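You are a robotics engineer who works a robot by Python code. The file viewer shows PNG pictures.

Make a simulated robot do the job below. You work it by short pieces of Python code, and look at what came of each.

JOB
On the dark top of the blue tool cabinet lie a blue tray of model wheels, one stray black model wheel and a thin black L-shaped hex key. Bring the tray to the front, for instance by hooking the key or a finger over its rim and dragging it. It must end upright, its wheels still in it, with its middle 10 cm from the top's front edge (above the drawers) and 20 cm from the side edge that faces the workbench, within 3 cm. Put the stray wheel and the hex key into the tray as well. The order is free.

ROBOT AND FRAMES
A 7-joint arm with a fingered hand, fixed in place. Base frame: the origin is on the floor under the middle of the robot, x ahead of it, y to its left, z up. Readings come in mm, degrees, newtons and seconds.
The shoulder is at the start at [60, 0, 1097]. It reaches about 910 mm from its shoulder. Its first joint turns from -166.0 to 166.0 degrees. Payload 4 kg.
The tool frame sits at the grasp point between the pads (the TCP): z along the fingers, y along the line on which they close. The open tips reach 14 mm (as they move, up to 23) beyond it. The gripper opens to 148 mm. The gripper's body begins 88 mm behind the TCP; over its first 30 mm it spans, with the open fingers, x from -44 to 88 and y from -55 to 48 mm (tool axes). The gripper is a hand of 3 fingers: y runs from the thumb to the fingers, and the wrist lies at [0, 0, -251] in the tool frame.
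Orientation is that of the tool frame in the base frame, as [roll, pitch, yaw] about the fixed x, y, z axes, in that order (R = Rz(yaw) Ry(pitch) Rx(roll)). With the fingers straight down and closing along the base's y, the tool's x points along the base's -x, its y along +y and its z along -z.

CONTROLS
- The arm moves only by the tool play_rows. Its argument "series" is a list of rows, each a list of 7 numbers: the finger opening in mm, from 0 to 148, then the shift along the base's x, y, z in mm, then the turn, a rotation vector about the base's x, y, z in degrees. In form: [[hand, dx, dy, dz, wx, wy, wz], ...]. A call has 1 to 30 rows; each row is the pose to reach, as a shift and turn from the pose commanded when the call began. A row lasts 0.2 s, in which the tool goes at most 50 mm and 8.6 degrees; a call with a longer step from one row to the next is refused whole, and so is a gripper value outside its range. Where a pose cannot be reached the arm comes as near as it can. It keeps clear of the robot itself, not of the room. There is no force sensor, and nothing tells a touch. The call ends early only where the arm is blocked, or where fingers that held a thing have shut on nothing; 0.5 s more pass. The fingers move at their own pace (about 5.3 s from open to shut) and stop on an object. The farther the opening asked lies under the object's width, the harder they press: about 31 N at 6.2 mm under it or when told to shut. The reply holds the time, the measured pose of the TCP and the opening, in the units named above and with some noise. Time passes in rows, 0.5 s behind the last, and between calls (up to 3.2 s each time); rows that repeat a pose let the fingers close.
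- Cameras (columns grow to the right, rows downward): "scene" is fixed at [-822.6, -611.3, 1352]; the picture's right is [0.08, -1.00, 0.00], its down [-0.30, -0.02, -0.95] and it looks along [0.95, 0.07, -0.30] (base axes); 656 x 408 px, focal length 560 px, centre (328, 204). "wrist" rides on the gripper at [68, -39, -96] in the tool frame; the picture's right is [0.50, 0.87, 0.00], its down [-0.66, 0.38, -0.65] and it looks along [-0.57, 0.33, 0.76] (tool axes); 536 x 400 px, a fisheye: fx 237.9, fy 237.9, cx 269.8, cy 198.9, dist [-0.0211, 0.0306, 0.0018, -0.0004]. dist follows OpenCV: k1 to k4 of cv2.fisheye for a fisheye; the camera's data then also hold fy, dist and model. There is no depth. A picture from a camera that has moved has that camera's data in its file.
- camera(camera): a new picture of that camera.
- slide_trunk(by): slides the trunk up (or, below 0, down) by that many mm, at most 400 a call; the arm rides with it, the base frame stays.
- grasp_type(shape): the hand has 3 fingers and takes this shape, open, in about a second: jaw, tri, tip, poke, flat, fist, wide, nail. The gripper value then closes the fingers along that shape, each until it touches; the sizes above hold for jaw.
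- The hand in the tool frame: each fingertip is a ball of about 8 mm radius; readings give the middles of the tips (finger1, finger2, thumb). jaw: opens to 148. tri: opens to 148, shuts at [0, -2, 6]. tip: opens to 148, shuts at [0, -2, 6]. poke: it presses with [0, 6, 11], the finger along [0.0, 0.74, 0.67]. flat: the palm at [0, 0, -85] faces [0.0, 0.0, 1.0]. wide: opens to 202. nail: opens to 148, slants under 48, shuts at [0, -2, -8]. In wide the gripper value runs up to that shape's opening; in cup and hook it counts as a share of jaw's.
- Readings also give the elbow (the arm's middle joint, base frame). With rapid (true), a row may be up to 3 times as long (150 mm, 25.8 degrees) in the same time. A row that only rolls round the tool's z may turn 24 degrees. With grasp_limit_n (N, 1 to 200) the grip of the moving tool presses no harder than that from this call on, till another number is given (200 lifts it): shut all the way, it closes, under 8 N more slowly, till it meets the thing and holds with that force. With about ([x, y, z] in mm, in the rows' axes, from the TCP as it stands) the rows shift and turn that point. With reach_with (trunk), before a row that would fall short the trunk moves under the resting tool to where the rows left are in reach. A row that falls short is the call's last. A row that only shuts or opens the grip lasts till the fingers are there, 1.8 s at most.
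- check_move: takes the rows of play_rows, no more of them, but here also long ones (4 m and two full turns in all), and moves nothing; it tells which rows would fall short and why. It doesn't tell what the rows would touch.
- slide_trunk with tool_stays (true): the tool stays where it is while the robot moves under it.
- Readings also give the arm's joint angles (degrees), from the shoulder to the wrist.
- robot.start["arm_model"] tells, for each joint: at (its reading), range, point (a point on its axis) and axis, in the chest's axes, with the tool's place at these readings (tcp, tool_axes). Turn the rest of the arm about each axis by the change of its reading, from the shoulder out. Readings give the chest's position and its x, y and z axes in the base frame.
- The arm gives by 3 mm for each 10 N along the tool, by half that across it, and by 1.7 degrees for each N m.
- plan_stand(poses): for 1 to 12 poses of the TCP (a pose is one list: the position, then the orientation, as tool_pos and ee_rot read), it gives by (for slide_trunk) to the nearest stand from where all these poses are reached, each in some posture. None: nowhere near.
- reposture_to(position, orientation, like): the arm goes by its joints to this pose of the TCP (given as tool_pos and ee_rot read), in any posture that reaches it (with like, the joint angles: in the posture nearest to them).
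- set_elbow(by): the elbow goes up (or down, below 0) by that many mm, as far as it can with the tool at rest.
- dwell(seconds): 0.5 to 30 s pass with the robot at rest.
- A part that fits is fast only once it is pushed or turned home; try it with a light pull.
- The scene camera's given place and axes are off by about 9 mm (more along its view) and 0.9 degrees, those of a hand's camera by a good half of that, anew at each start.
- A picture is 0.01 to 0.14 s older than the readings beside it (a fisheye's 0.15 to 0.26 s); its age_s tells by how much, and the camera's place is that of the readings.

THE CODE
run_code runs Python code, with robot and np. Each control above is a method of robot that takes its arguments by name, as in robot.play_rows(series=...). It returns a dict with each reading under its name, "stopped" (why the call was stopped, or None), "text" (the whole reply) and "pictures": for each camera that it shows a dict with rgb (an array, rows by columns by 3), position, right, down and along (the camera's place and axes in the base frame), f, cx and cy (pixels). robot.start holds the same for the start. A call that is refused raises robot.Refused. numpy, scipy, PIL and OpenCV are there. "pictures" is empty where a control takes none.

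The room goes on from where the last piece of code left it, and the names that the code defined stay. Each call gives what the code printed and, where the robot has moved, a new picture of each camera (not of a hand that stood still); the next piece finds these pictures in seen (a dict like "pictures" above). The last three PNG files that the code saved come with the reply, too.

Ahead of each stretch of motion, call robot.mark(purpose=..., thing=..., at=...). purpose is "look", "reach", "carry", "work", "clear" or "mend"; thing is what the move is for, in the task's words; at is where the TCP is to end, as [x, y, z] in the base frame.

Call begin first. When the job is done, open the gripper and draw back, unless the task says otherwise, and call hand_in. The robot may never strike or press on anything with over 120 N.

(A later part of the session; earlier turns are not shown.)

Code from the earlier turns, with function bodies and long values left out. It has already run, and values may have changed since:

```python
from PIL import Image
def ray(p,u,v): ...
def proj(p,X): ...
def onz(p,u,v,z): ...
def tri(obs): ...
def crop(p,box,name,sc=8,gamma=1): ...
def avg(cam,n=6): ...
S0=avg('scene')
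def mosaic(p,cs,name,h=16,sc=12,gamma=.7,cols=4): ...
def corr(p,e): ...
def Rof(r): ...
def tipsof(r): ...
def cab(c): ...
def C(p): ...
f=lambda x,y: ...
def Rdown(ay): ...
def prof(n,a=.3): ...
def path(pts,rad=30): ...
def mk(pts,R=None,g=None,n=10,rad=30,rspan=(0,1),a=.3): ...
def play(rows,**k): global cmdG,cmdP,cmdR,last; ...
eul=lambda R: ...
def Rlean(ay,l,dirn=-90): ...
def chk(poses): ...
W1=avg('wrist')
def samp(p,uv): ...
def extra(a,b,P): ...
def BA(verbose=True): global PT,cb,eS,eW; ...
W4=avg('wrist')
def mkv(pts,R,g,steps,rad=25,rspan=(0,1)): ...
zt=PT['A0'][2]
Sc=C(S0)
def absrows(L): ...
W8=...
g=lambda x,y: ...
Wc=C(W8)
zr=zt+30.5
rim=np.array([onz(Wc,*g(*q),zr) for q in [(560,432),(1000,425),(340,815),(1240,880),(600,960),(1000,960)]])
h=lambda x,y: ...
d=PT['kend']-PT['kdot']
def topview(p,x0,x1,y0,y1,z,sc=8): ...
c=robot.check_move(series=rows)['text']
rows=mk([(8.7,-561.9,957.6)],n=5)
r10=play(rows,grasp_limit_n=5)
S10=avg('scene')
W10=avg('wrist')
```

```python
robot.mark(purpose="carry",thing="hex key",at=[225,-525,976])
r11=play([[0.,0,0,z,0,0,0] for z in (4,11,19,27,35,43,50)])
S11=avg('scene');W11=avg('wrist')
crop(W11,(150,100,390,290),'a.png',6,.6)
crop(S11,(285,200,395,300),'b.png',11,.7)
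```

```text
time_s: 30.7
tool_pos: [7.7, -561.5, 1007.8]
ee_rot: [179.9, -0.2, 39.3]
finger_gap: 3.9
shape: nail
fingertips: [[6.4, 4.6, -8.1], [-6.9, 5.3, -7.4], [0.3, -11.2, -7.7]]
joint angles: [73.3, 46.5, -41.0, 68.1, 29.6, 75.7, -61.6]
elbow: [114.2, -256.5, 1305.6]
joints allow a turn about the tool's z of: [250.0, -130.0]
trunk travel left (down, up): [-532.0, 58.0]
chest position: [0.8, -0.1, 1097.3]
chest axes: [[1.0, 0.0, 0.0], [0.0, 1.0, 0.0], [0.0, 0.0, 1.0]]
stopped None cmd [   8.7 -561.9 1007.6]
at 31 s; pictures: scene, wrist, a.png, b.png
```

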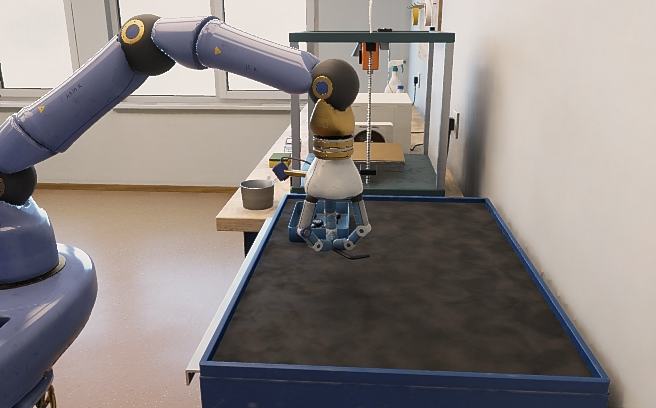

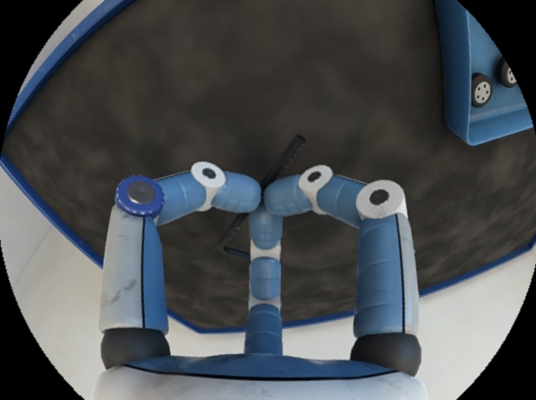

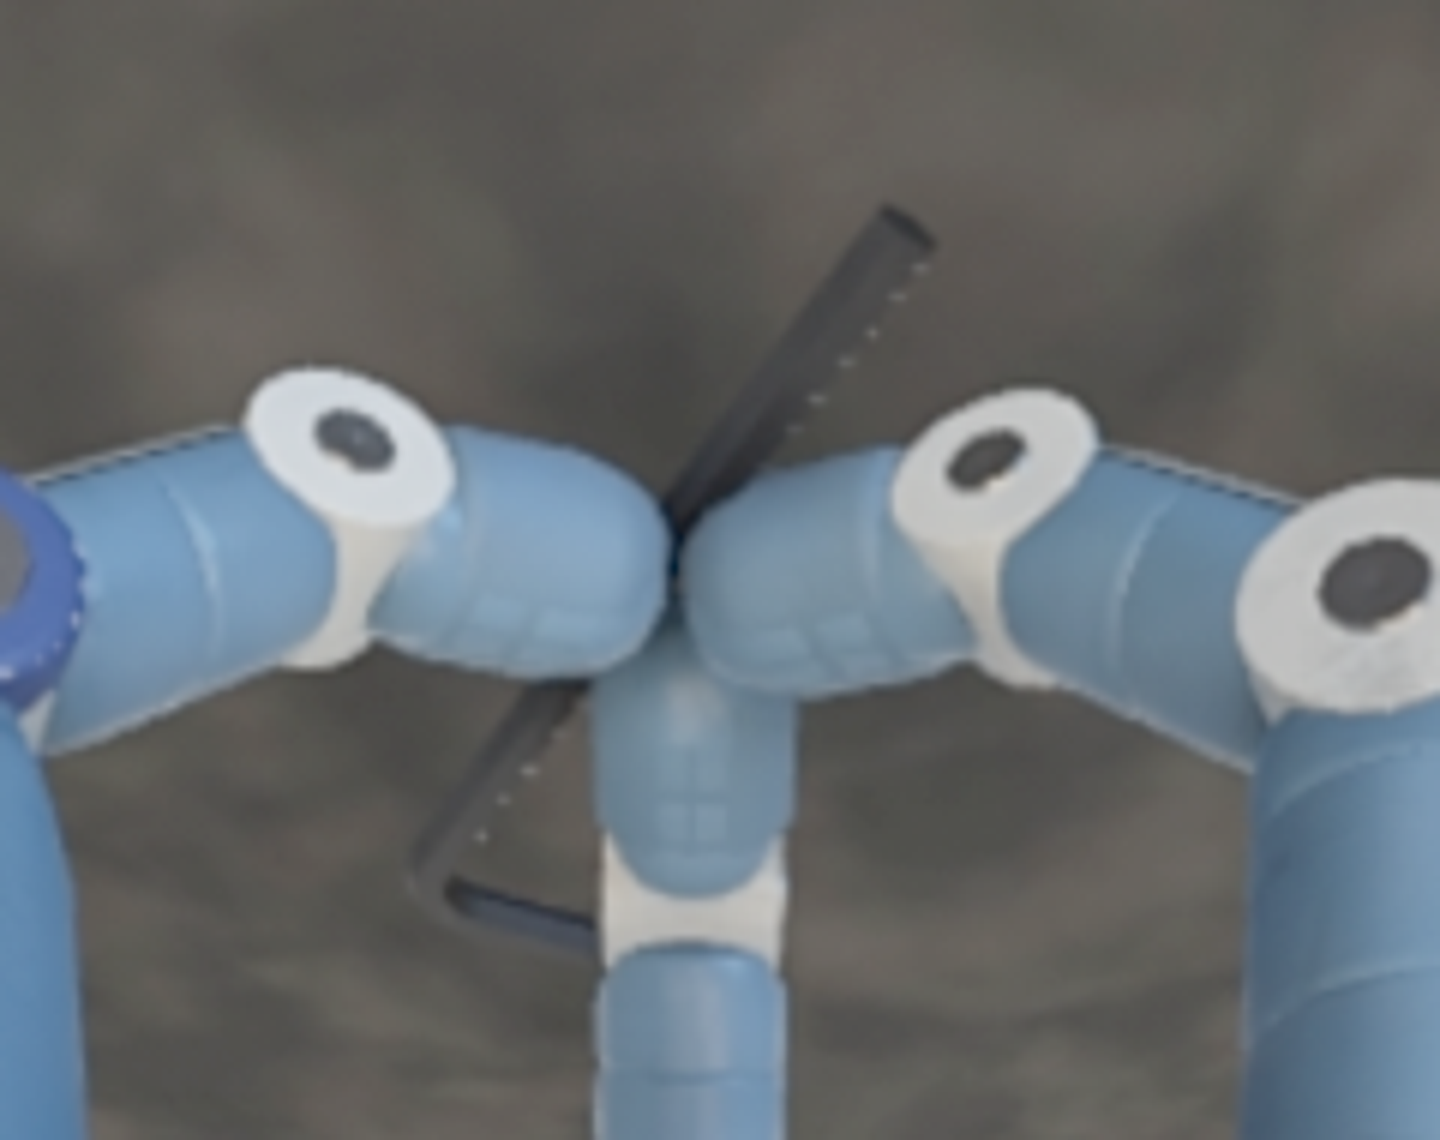

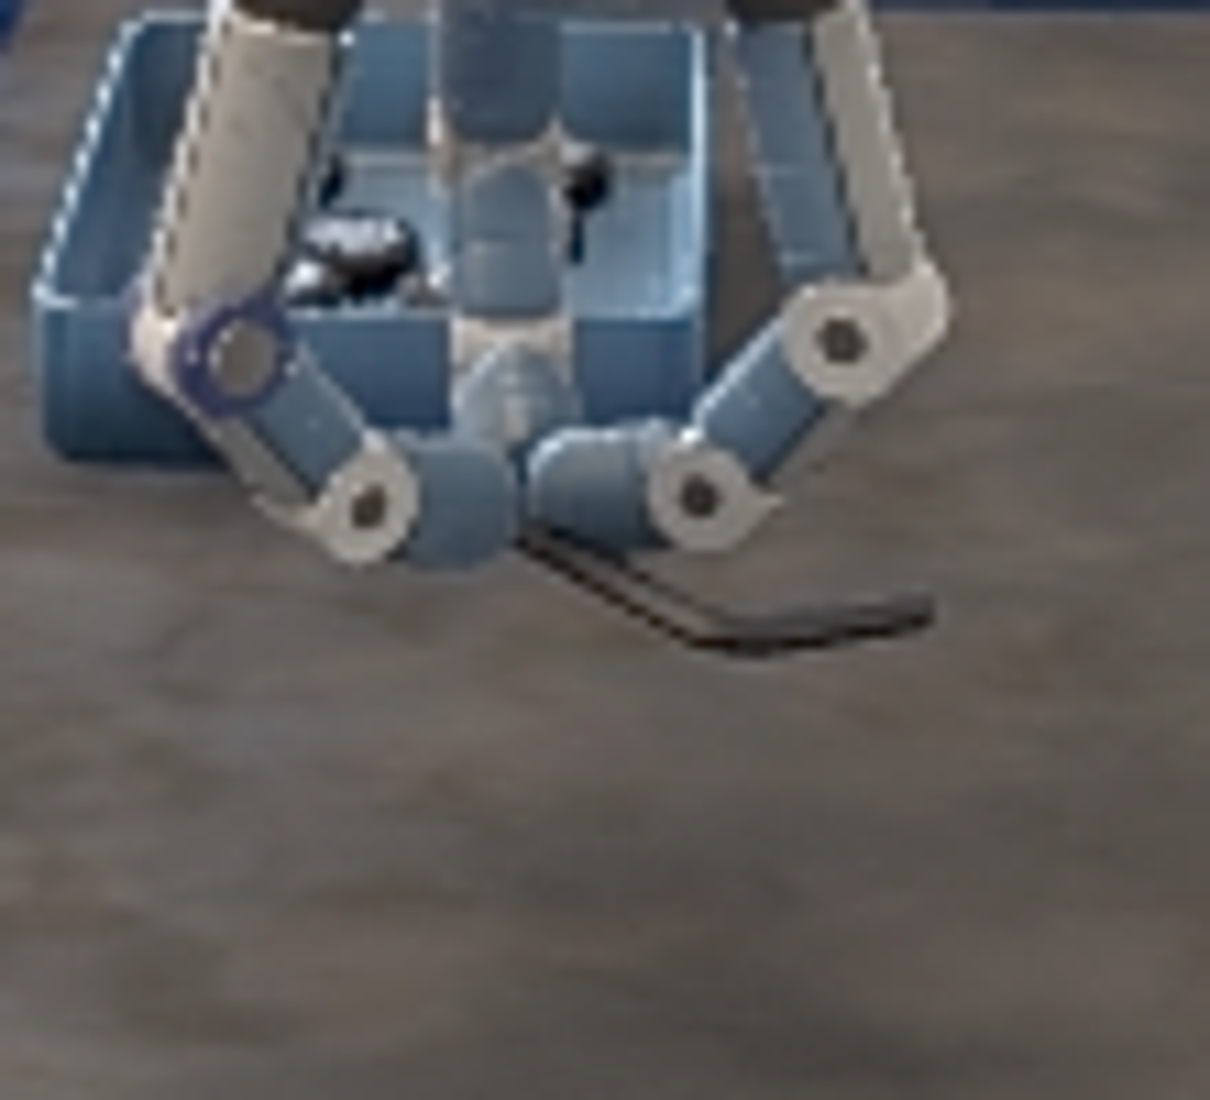

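```python
rows=mk([(90,-548,1026),(236,-527,1024),(238,-527,996)],Rdown(-88),0,n=14,rad=30,rspan=(0,.85),a=.38)
c=robot.check_move(series=rows)['text'];print(c)
if 'every row' in c:
    robot.mark(purpose="carry",thing="hex key",at=[238,-527,976])
    r12=play(rows)
    S12=avg('scene');W12=avg('wrist')
    crop(W12,(70,30,470,330),'a.png',4,.6)
    crop(S12,(270,170,380,260),'b.png',11,.7)
```

```text
every row is in reach
fingertips at the last pose, as now bent (base frame): [[245.0, -532.0, 1004.0], [231.0, -533.0, 1004.0], [237.0, -516.0, 1004.0]]
time_s: 33.6
tool_pos: [237.5, -527.4, 995.7]
ee_rot: [-179.8, 0.0, 2.1]
finger_gap: 3.9
shape: nail
fingertips: [[6.4, 4.6, -8.1], [-6.9, 5.3, -7.4], [0.3, -11.2, -7.7]]
joint angles: [45.2, 48.0, -47.8, 71.9, 34.8, 74.7, -4.2]
elbow: [229.5, -207.7, 1302.7]
joints allow a turn about the tool's z of: [190.0, -190.0]
trunk travel left (down, up): [-532.0, 58.0]
chest position: [0.9, -0.3, 1097.3]
chest axes: [[1.0, 0.0, 0.0], [0.0, 1.0, 0.0002], [0.0, -0.0002, 1.0]]
stopped None cmd [ 238. -527.  996.]
at 34 s; pictures: scene, wrist, a.png, b.png
```

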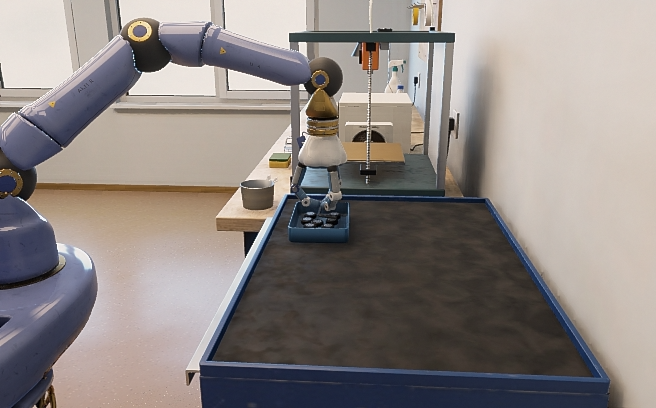

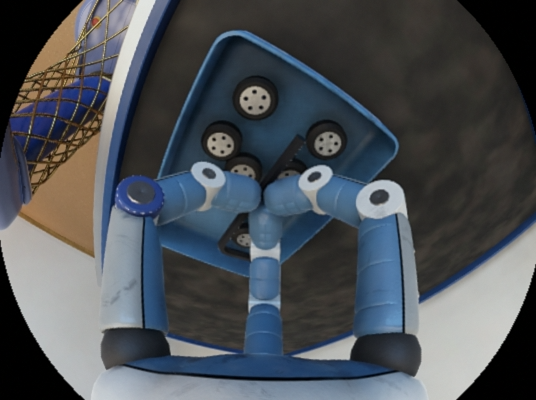

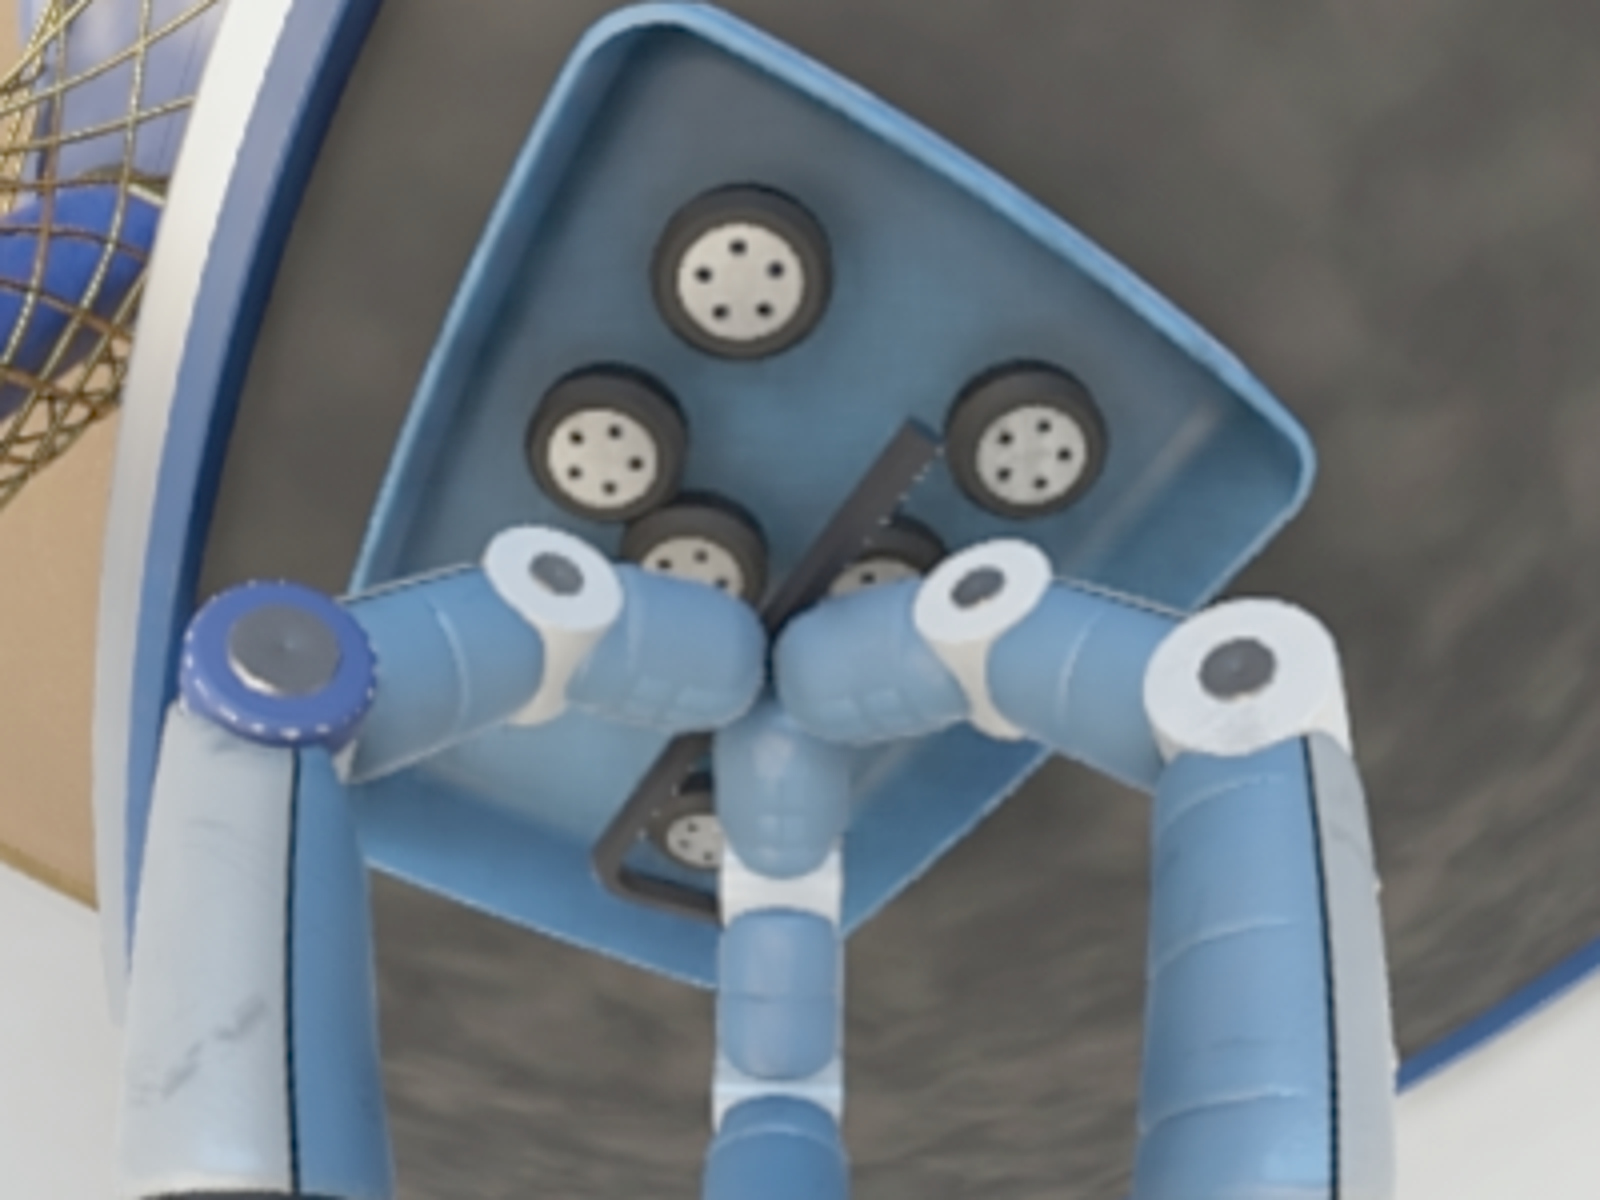

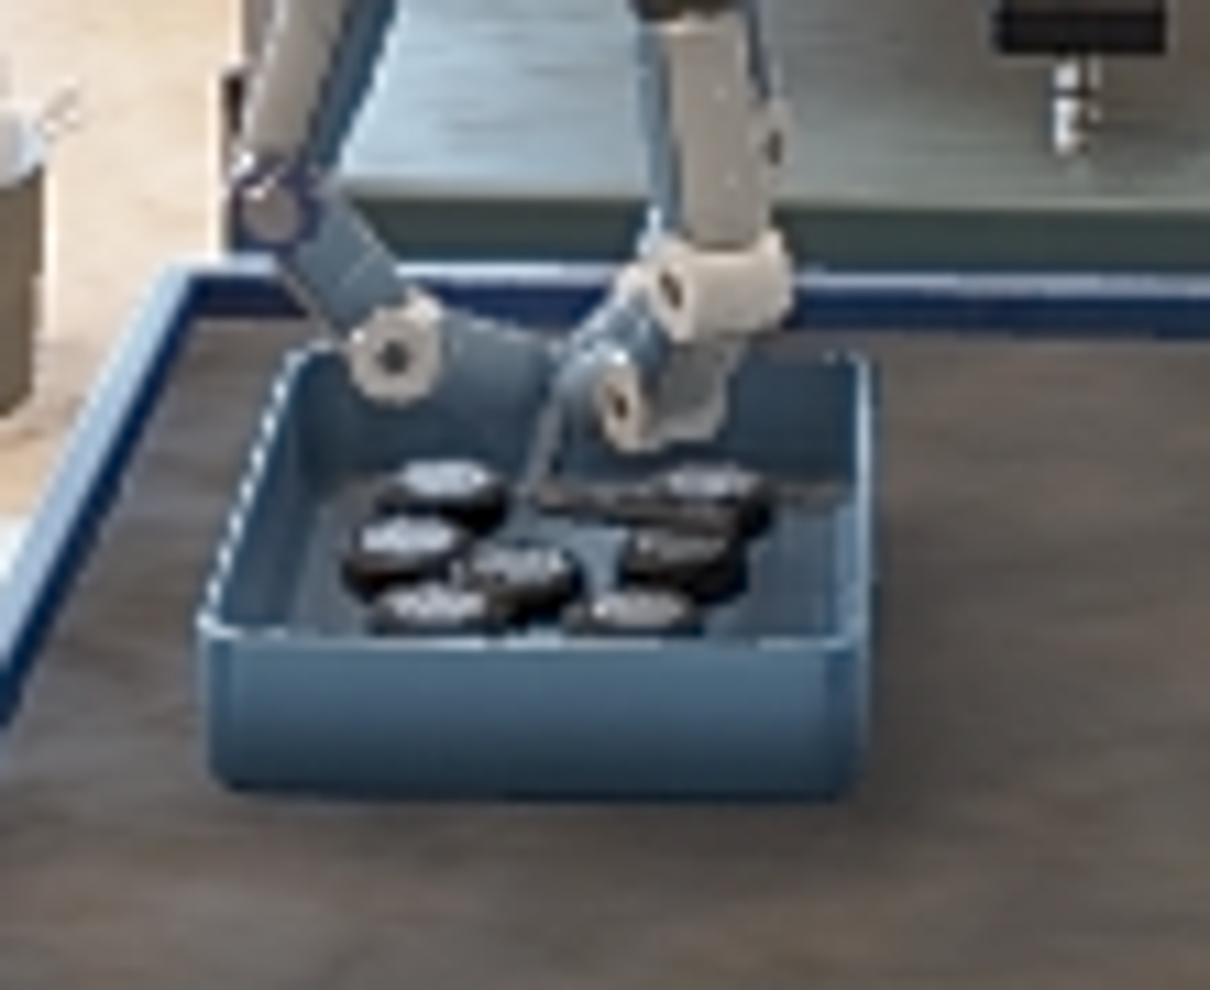

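```python
rows=mk([(238.5,-526,976)],n=5)
rows.append([18.]+rows[-1][1:])
r13=play(rows)
S13=avg('scene');W13=avg('wrist')
crop(W13,(70,30,470,330),'a.png',4,.6)
crop(S13,(270,170,380,260),'b.png',11,.7)
```

```text
time_s: 35.5
tool_pos: [236.5, -526.4, 975.7]
ee_rot: [-179.9, 0.0, 2.1]
finger_gap: 18.1
shape: nail
fingertips: [[15.9, 8.3, -7.7], [-14.9, 7.9, -8.4], [0.2, -17.0, -9.0]]
joint angles: [45.1, 48.8, -47.0, 74.1, 35.4, 71.9, -5.0]
elbow: [235.2, -211.8, 1301.9]
joints allow a turn about the tool's z of: [190.0, -210.0]
trunk travel left (down, up): [-532.0, 58.0]
chest position: [0.9, -0.2, 1097.4]
chest axes: [[1.0, 0.0, 0.0], [0.0, 1.0, 0.0001], [0.0, -0.0001, 1.0]]
stopped None cmd [ 238.5 -526.   976. ]
at 36 s; pictures: scene, wrist, a.png, b.png
```

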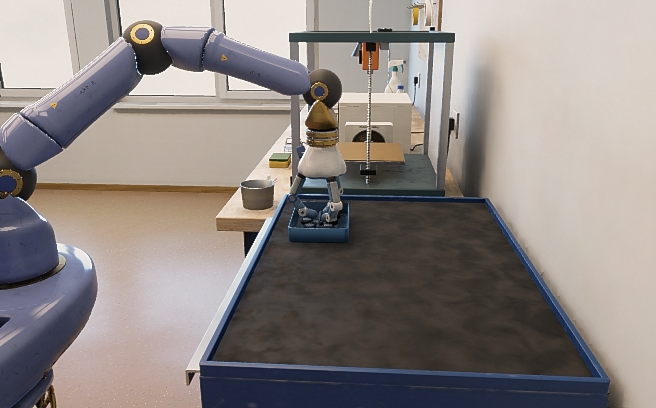

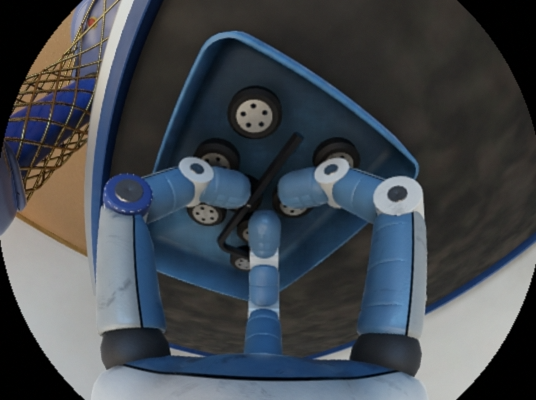

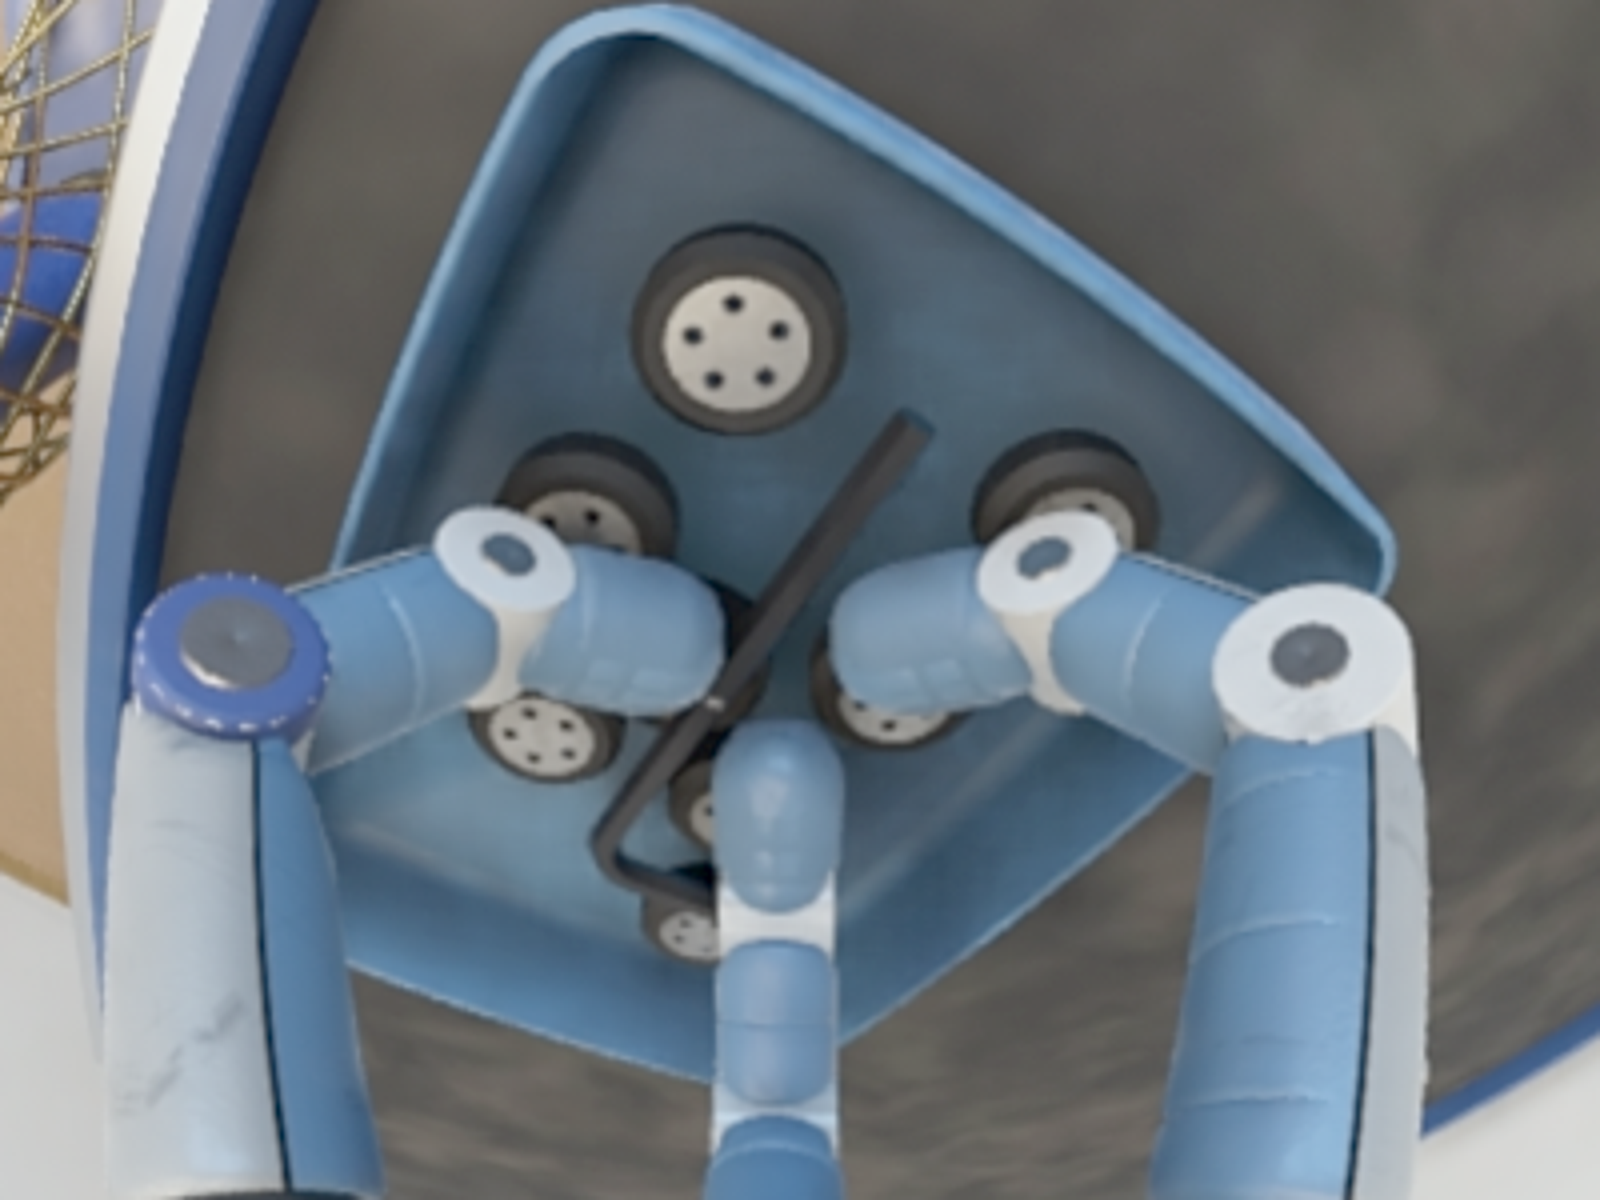

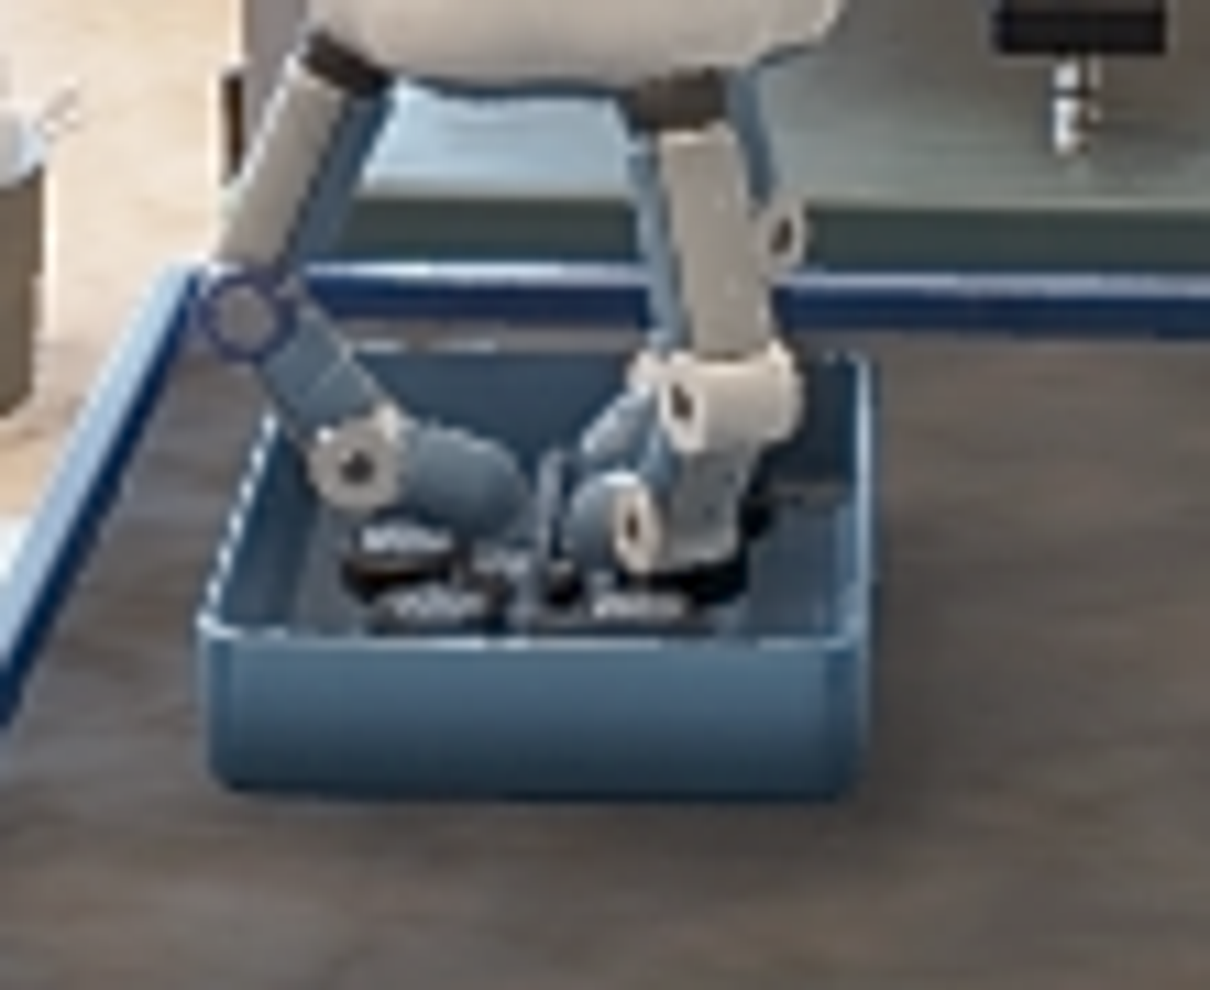

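```python
rows=mk([(238.5,-526.5,1070),(235,-490,1180)],None,100,n=16,rad=50,a=.3)
for i,r_ in enumerate(rows): r_[0]=float(np.interp(i,[0,2,3,15],[21,21,27,95]))
c=robot.check_move(series=rows)['text'];print(c)
if 'every row' in c:
    robot.mark(purpose="clear",thing="hex key and blue tray",at=[235,-490,1180])
    r14=play(rows)
    S14=avg('scene');W14=avg('wrist')
    crop(S14,(270,170,380,260),'b.png',11,.7)
    from PIL import ImageDraw
    im=Image.fromarray(topview(W14,120,440,-600,-400,zt+30.5,4));d=ImageDraw.Draw(im)
    d.rectangle(((221-80-120)*4,(526-55-400)*4,(221+80-120)*4,(526+55-400)*4),outline='red');im.save('a.png')
    im=Image.fromarray(topview(W14,120,440,-600,-400,PT['A'][2],4));d=ImageDraw.Draw(im)
    d.line((0,100,1200,100,1200,800),fill='red');im.save('c.png')
```

```text
every row is in reach
fingertips at the last pose, as now bent (base frame): [[250.0, -498.0, 1188.0], [220.0, -499.0, 1188.0], [234.0, -473.0, 1189.0]]
time_s: 39.2
tool_pos: [233.9, -491.0, 1179.8]
ee_rot: [-179.9, 0.0, 2.1]
finger_gap: 93.0
shape: nail
fingertips: [[46.3, 28.3, 5.4], [-47.4, 26.6, 5.9], [-0.4, -55.3, 6.2]]
joint angles: [45.3, 37.2, -51.9, 55.4, 28.8, 98.4, 1.7]
elbow: [194.9, -177.6, 1352.3]
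joints allow a turn about the tool's z of: [180.0, -190.0]
trunk travel left (down, up): [-532.0, 58.0]
chest position: [0.9, -0.1, 1097.6]
chest axes: [[1.0, 0.0, 0.0], [0.0, 1.0, 0.0], [0.0, 0.0, 1.0]]
stopped None cmd [ 235. -490. 1180.]
at 39 s; pictures: scene, wrist, b.png, a.png, c.png
```

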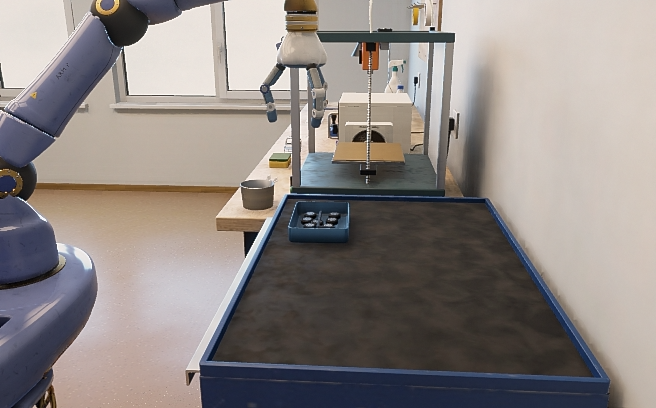

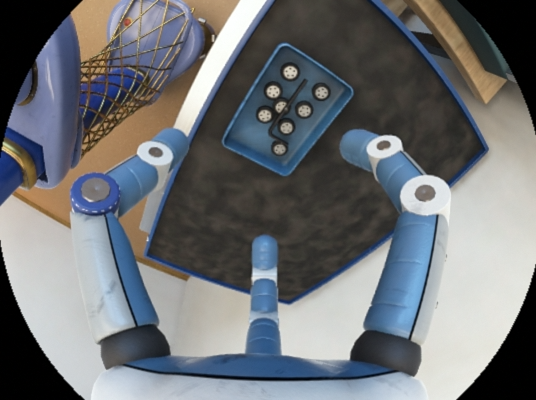

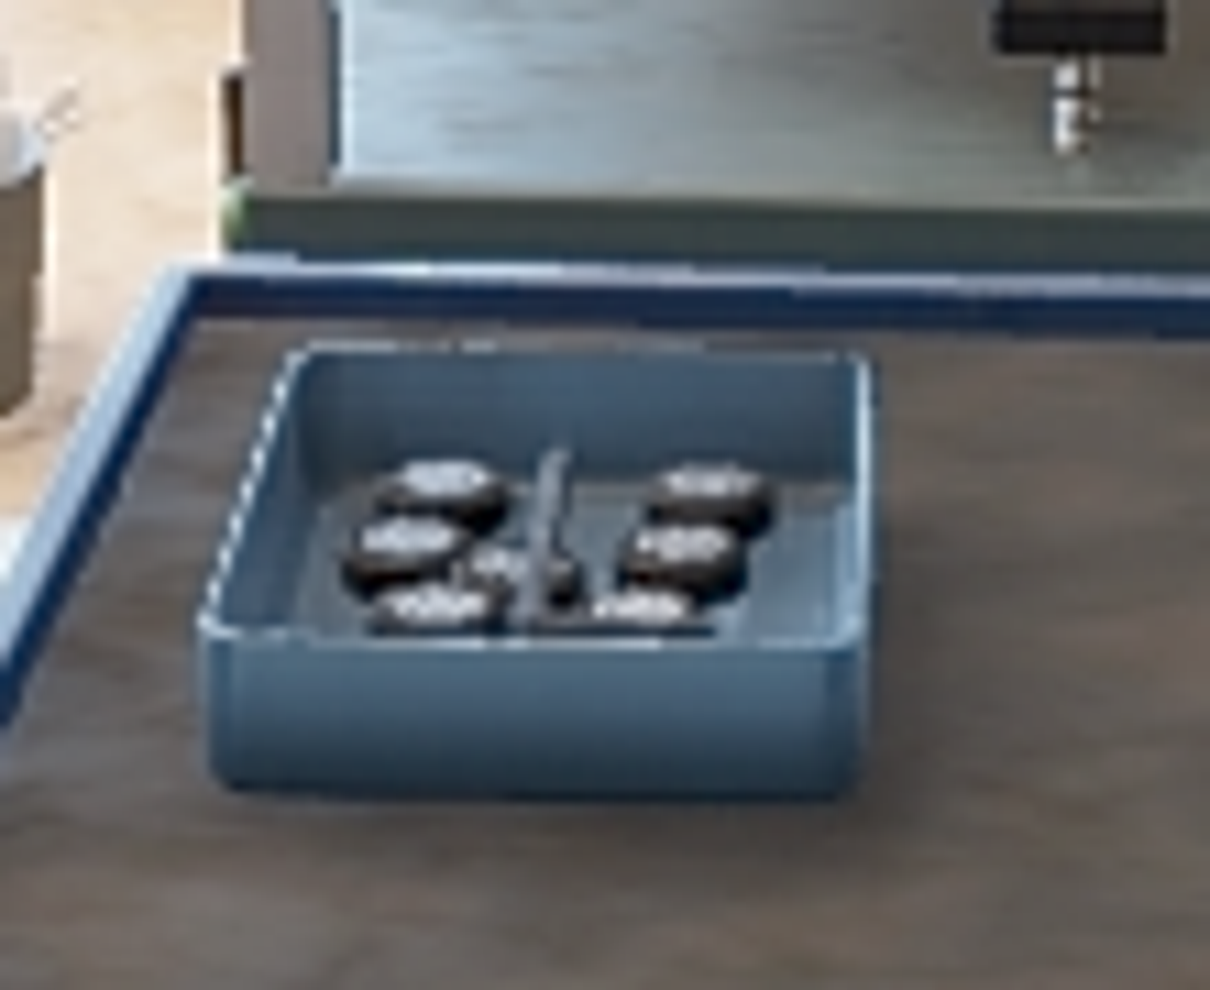

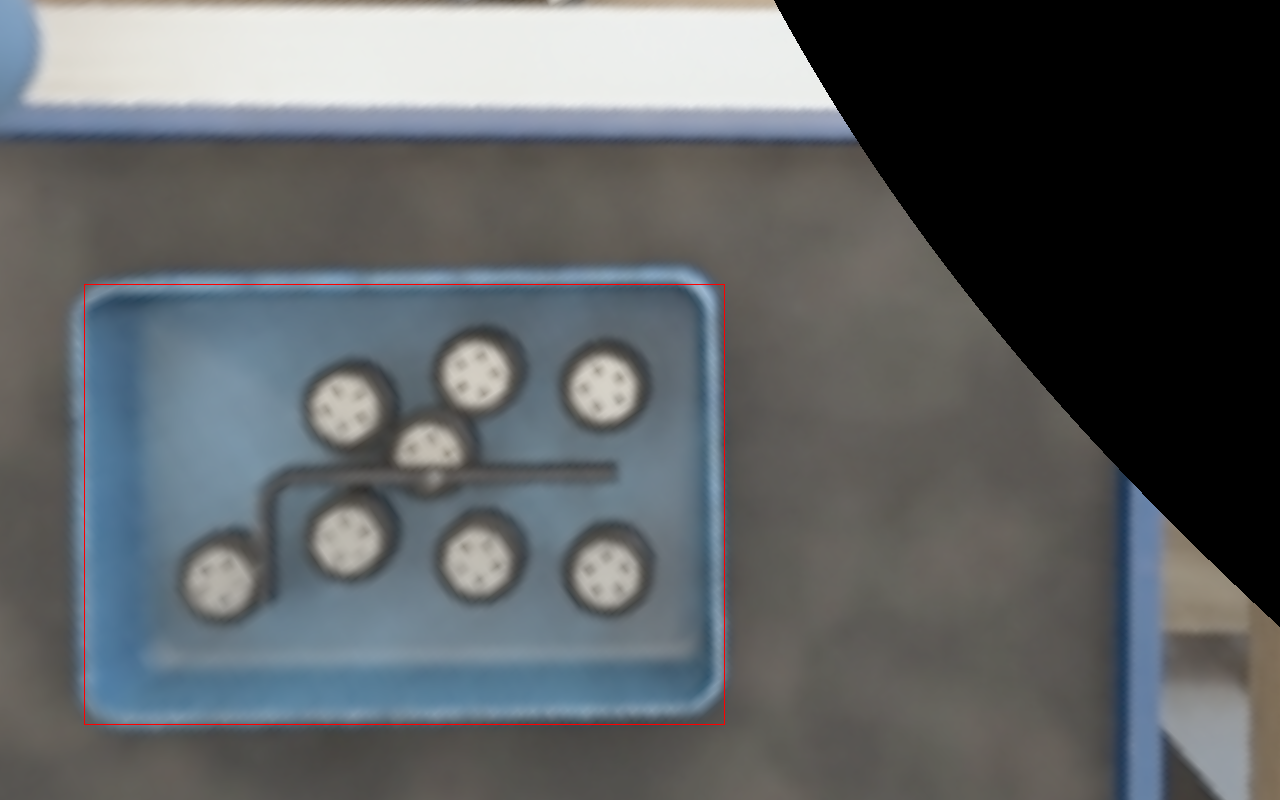

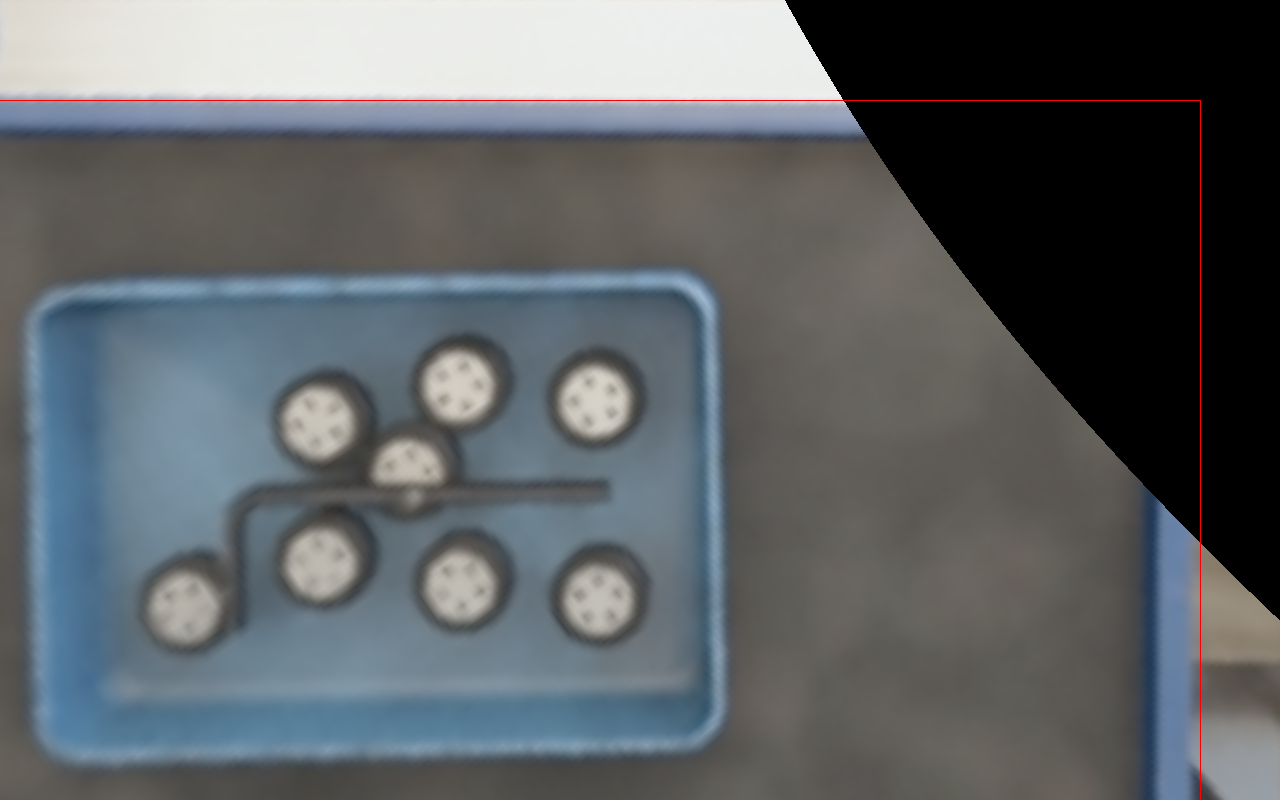

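Request:
hand_in()

```text
Handed in.
```

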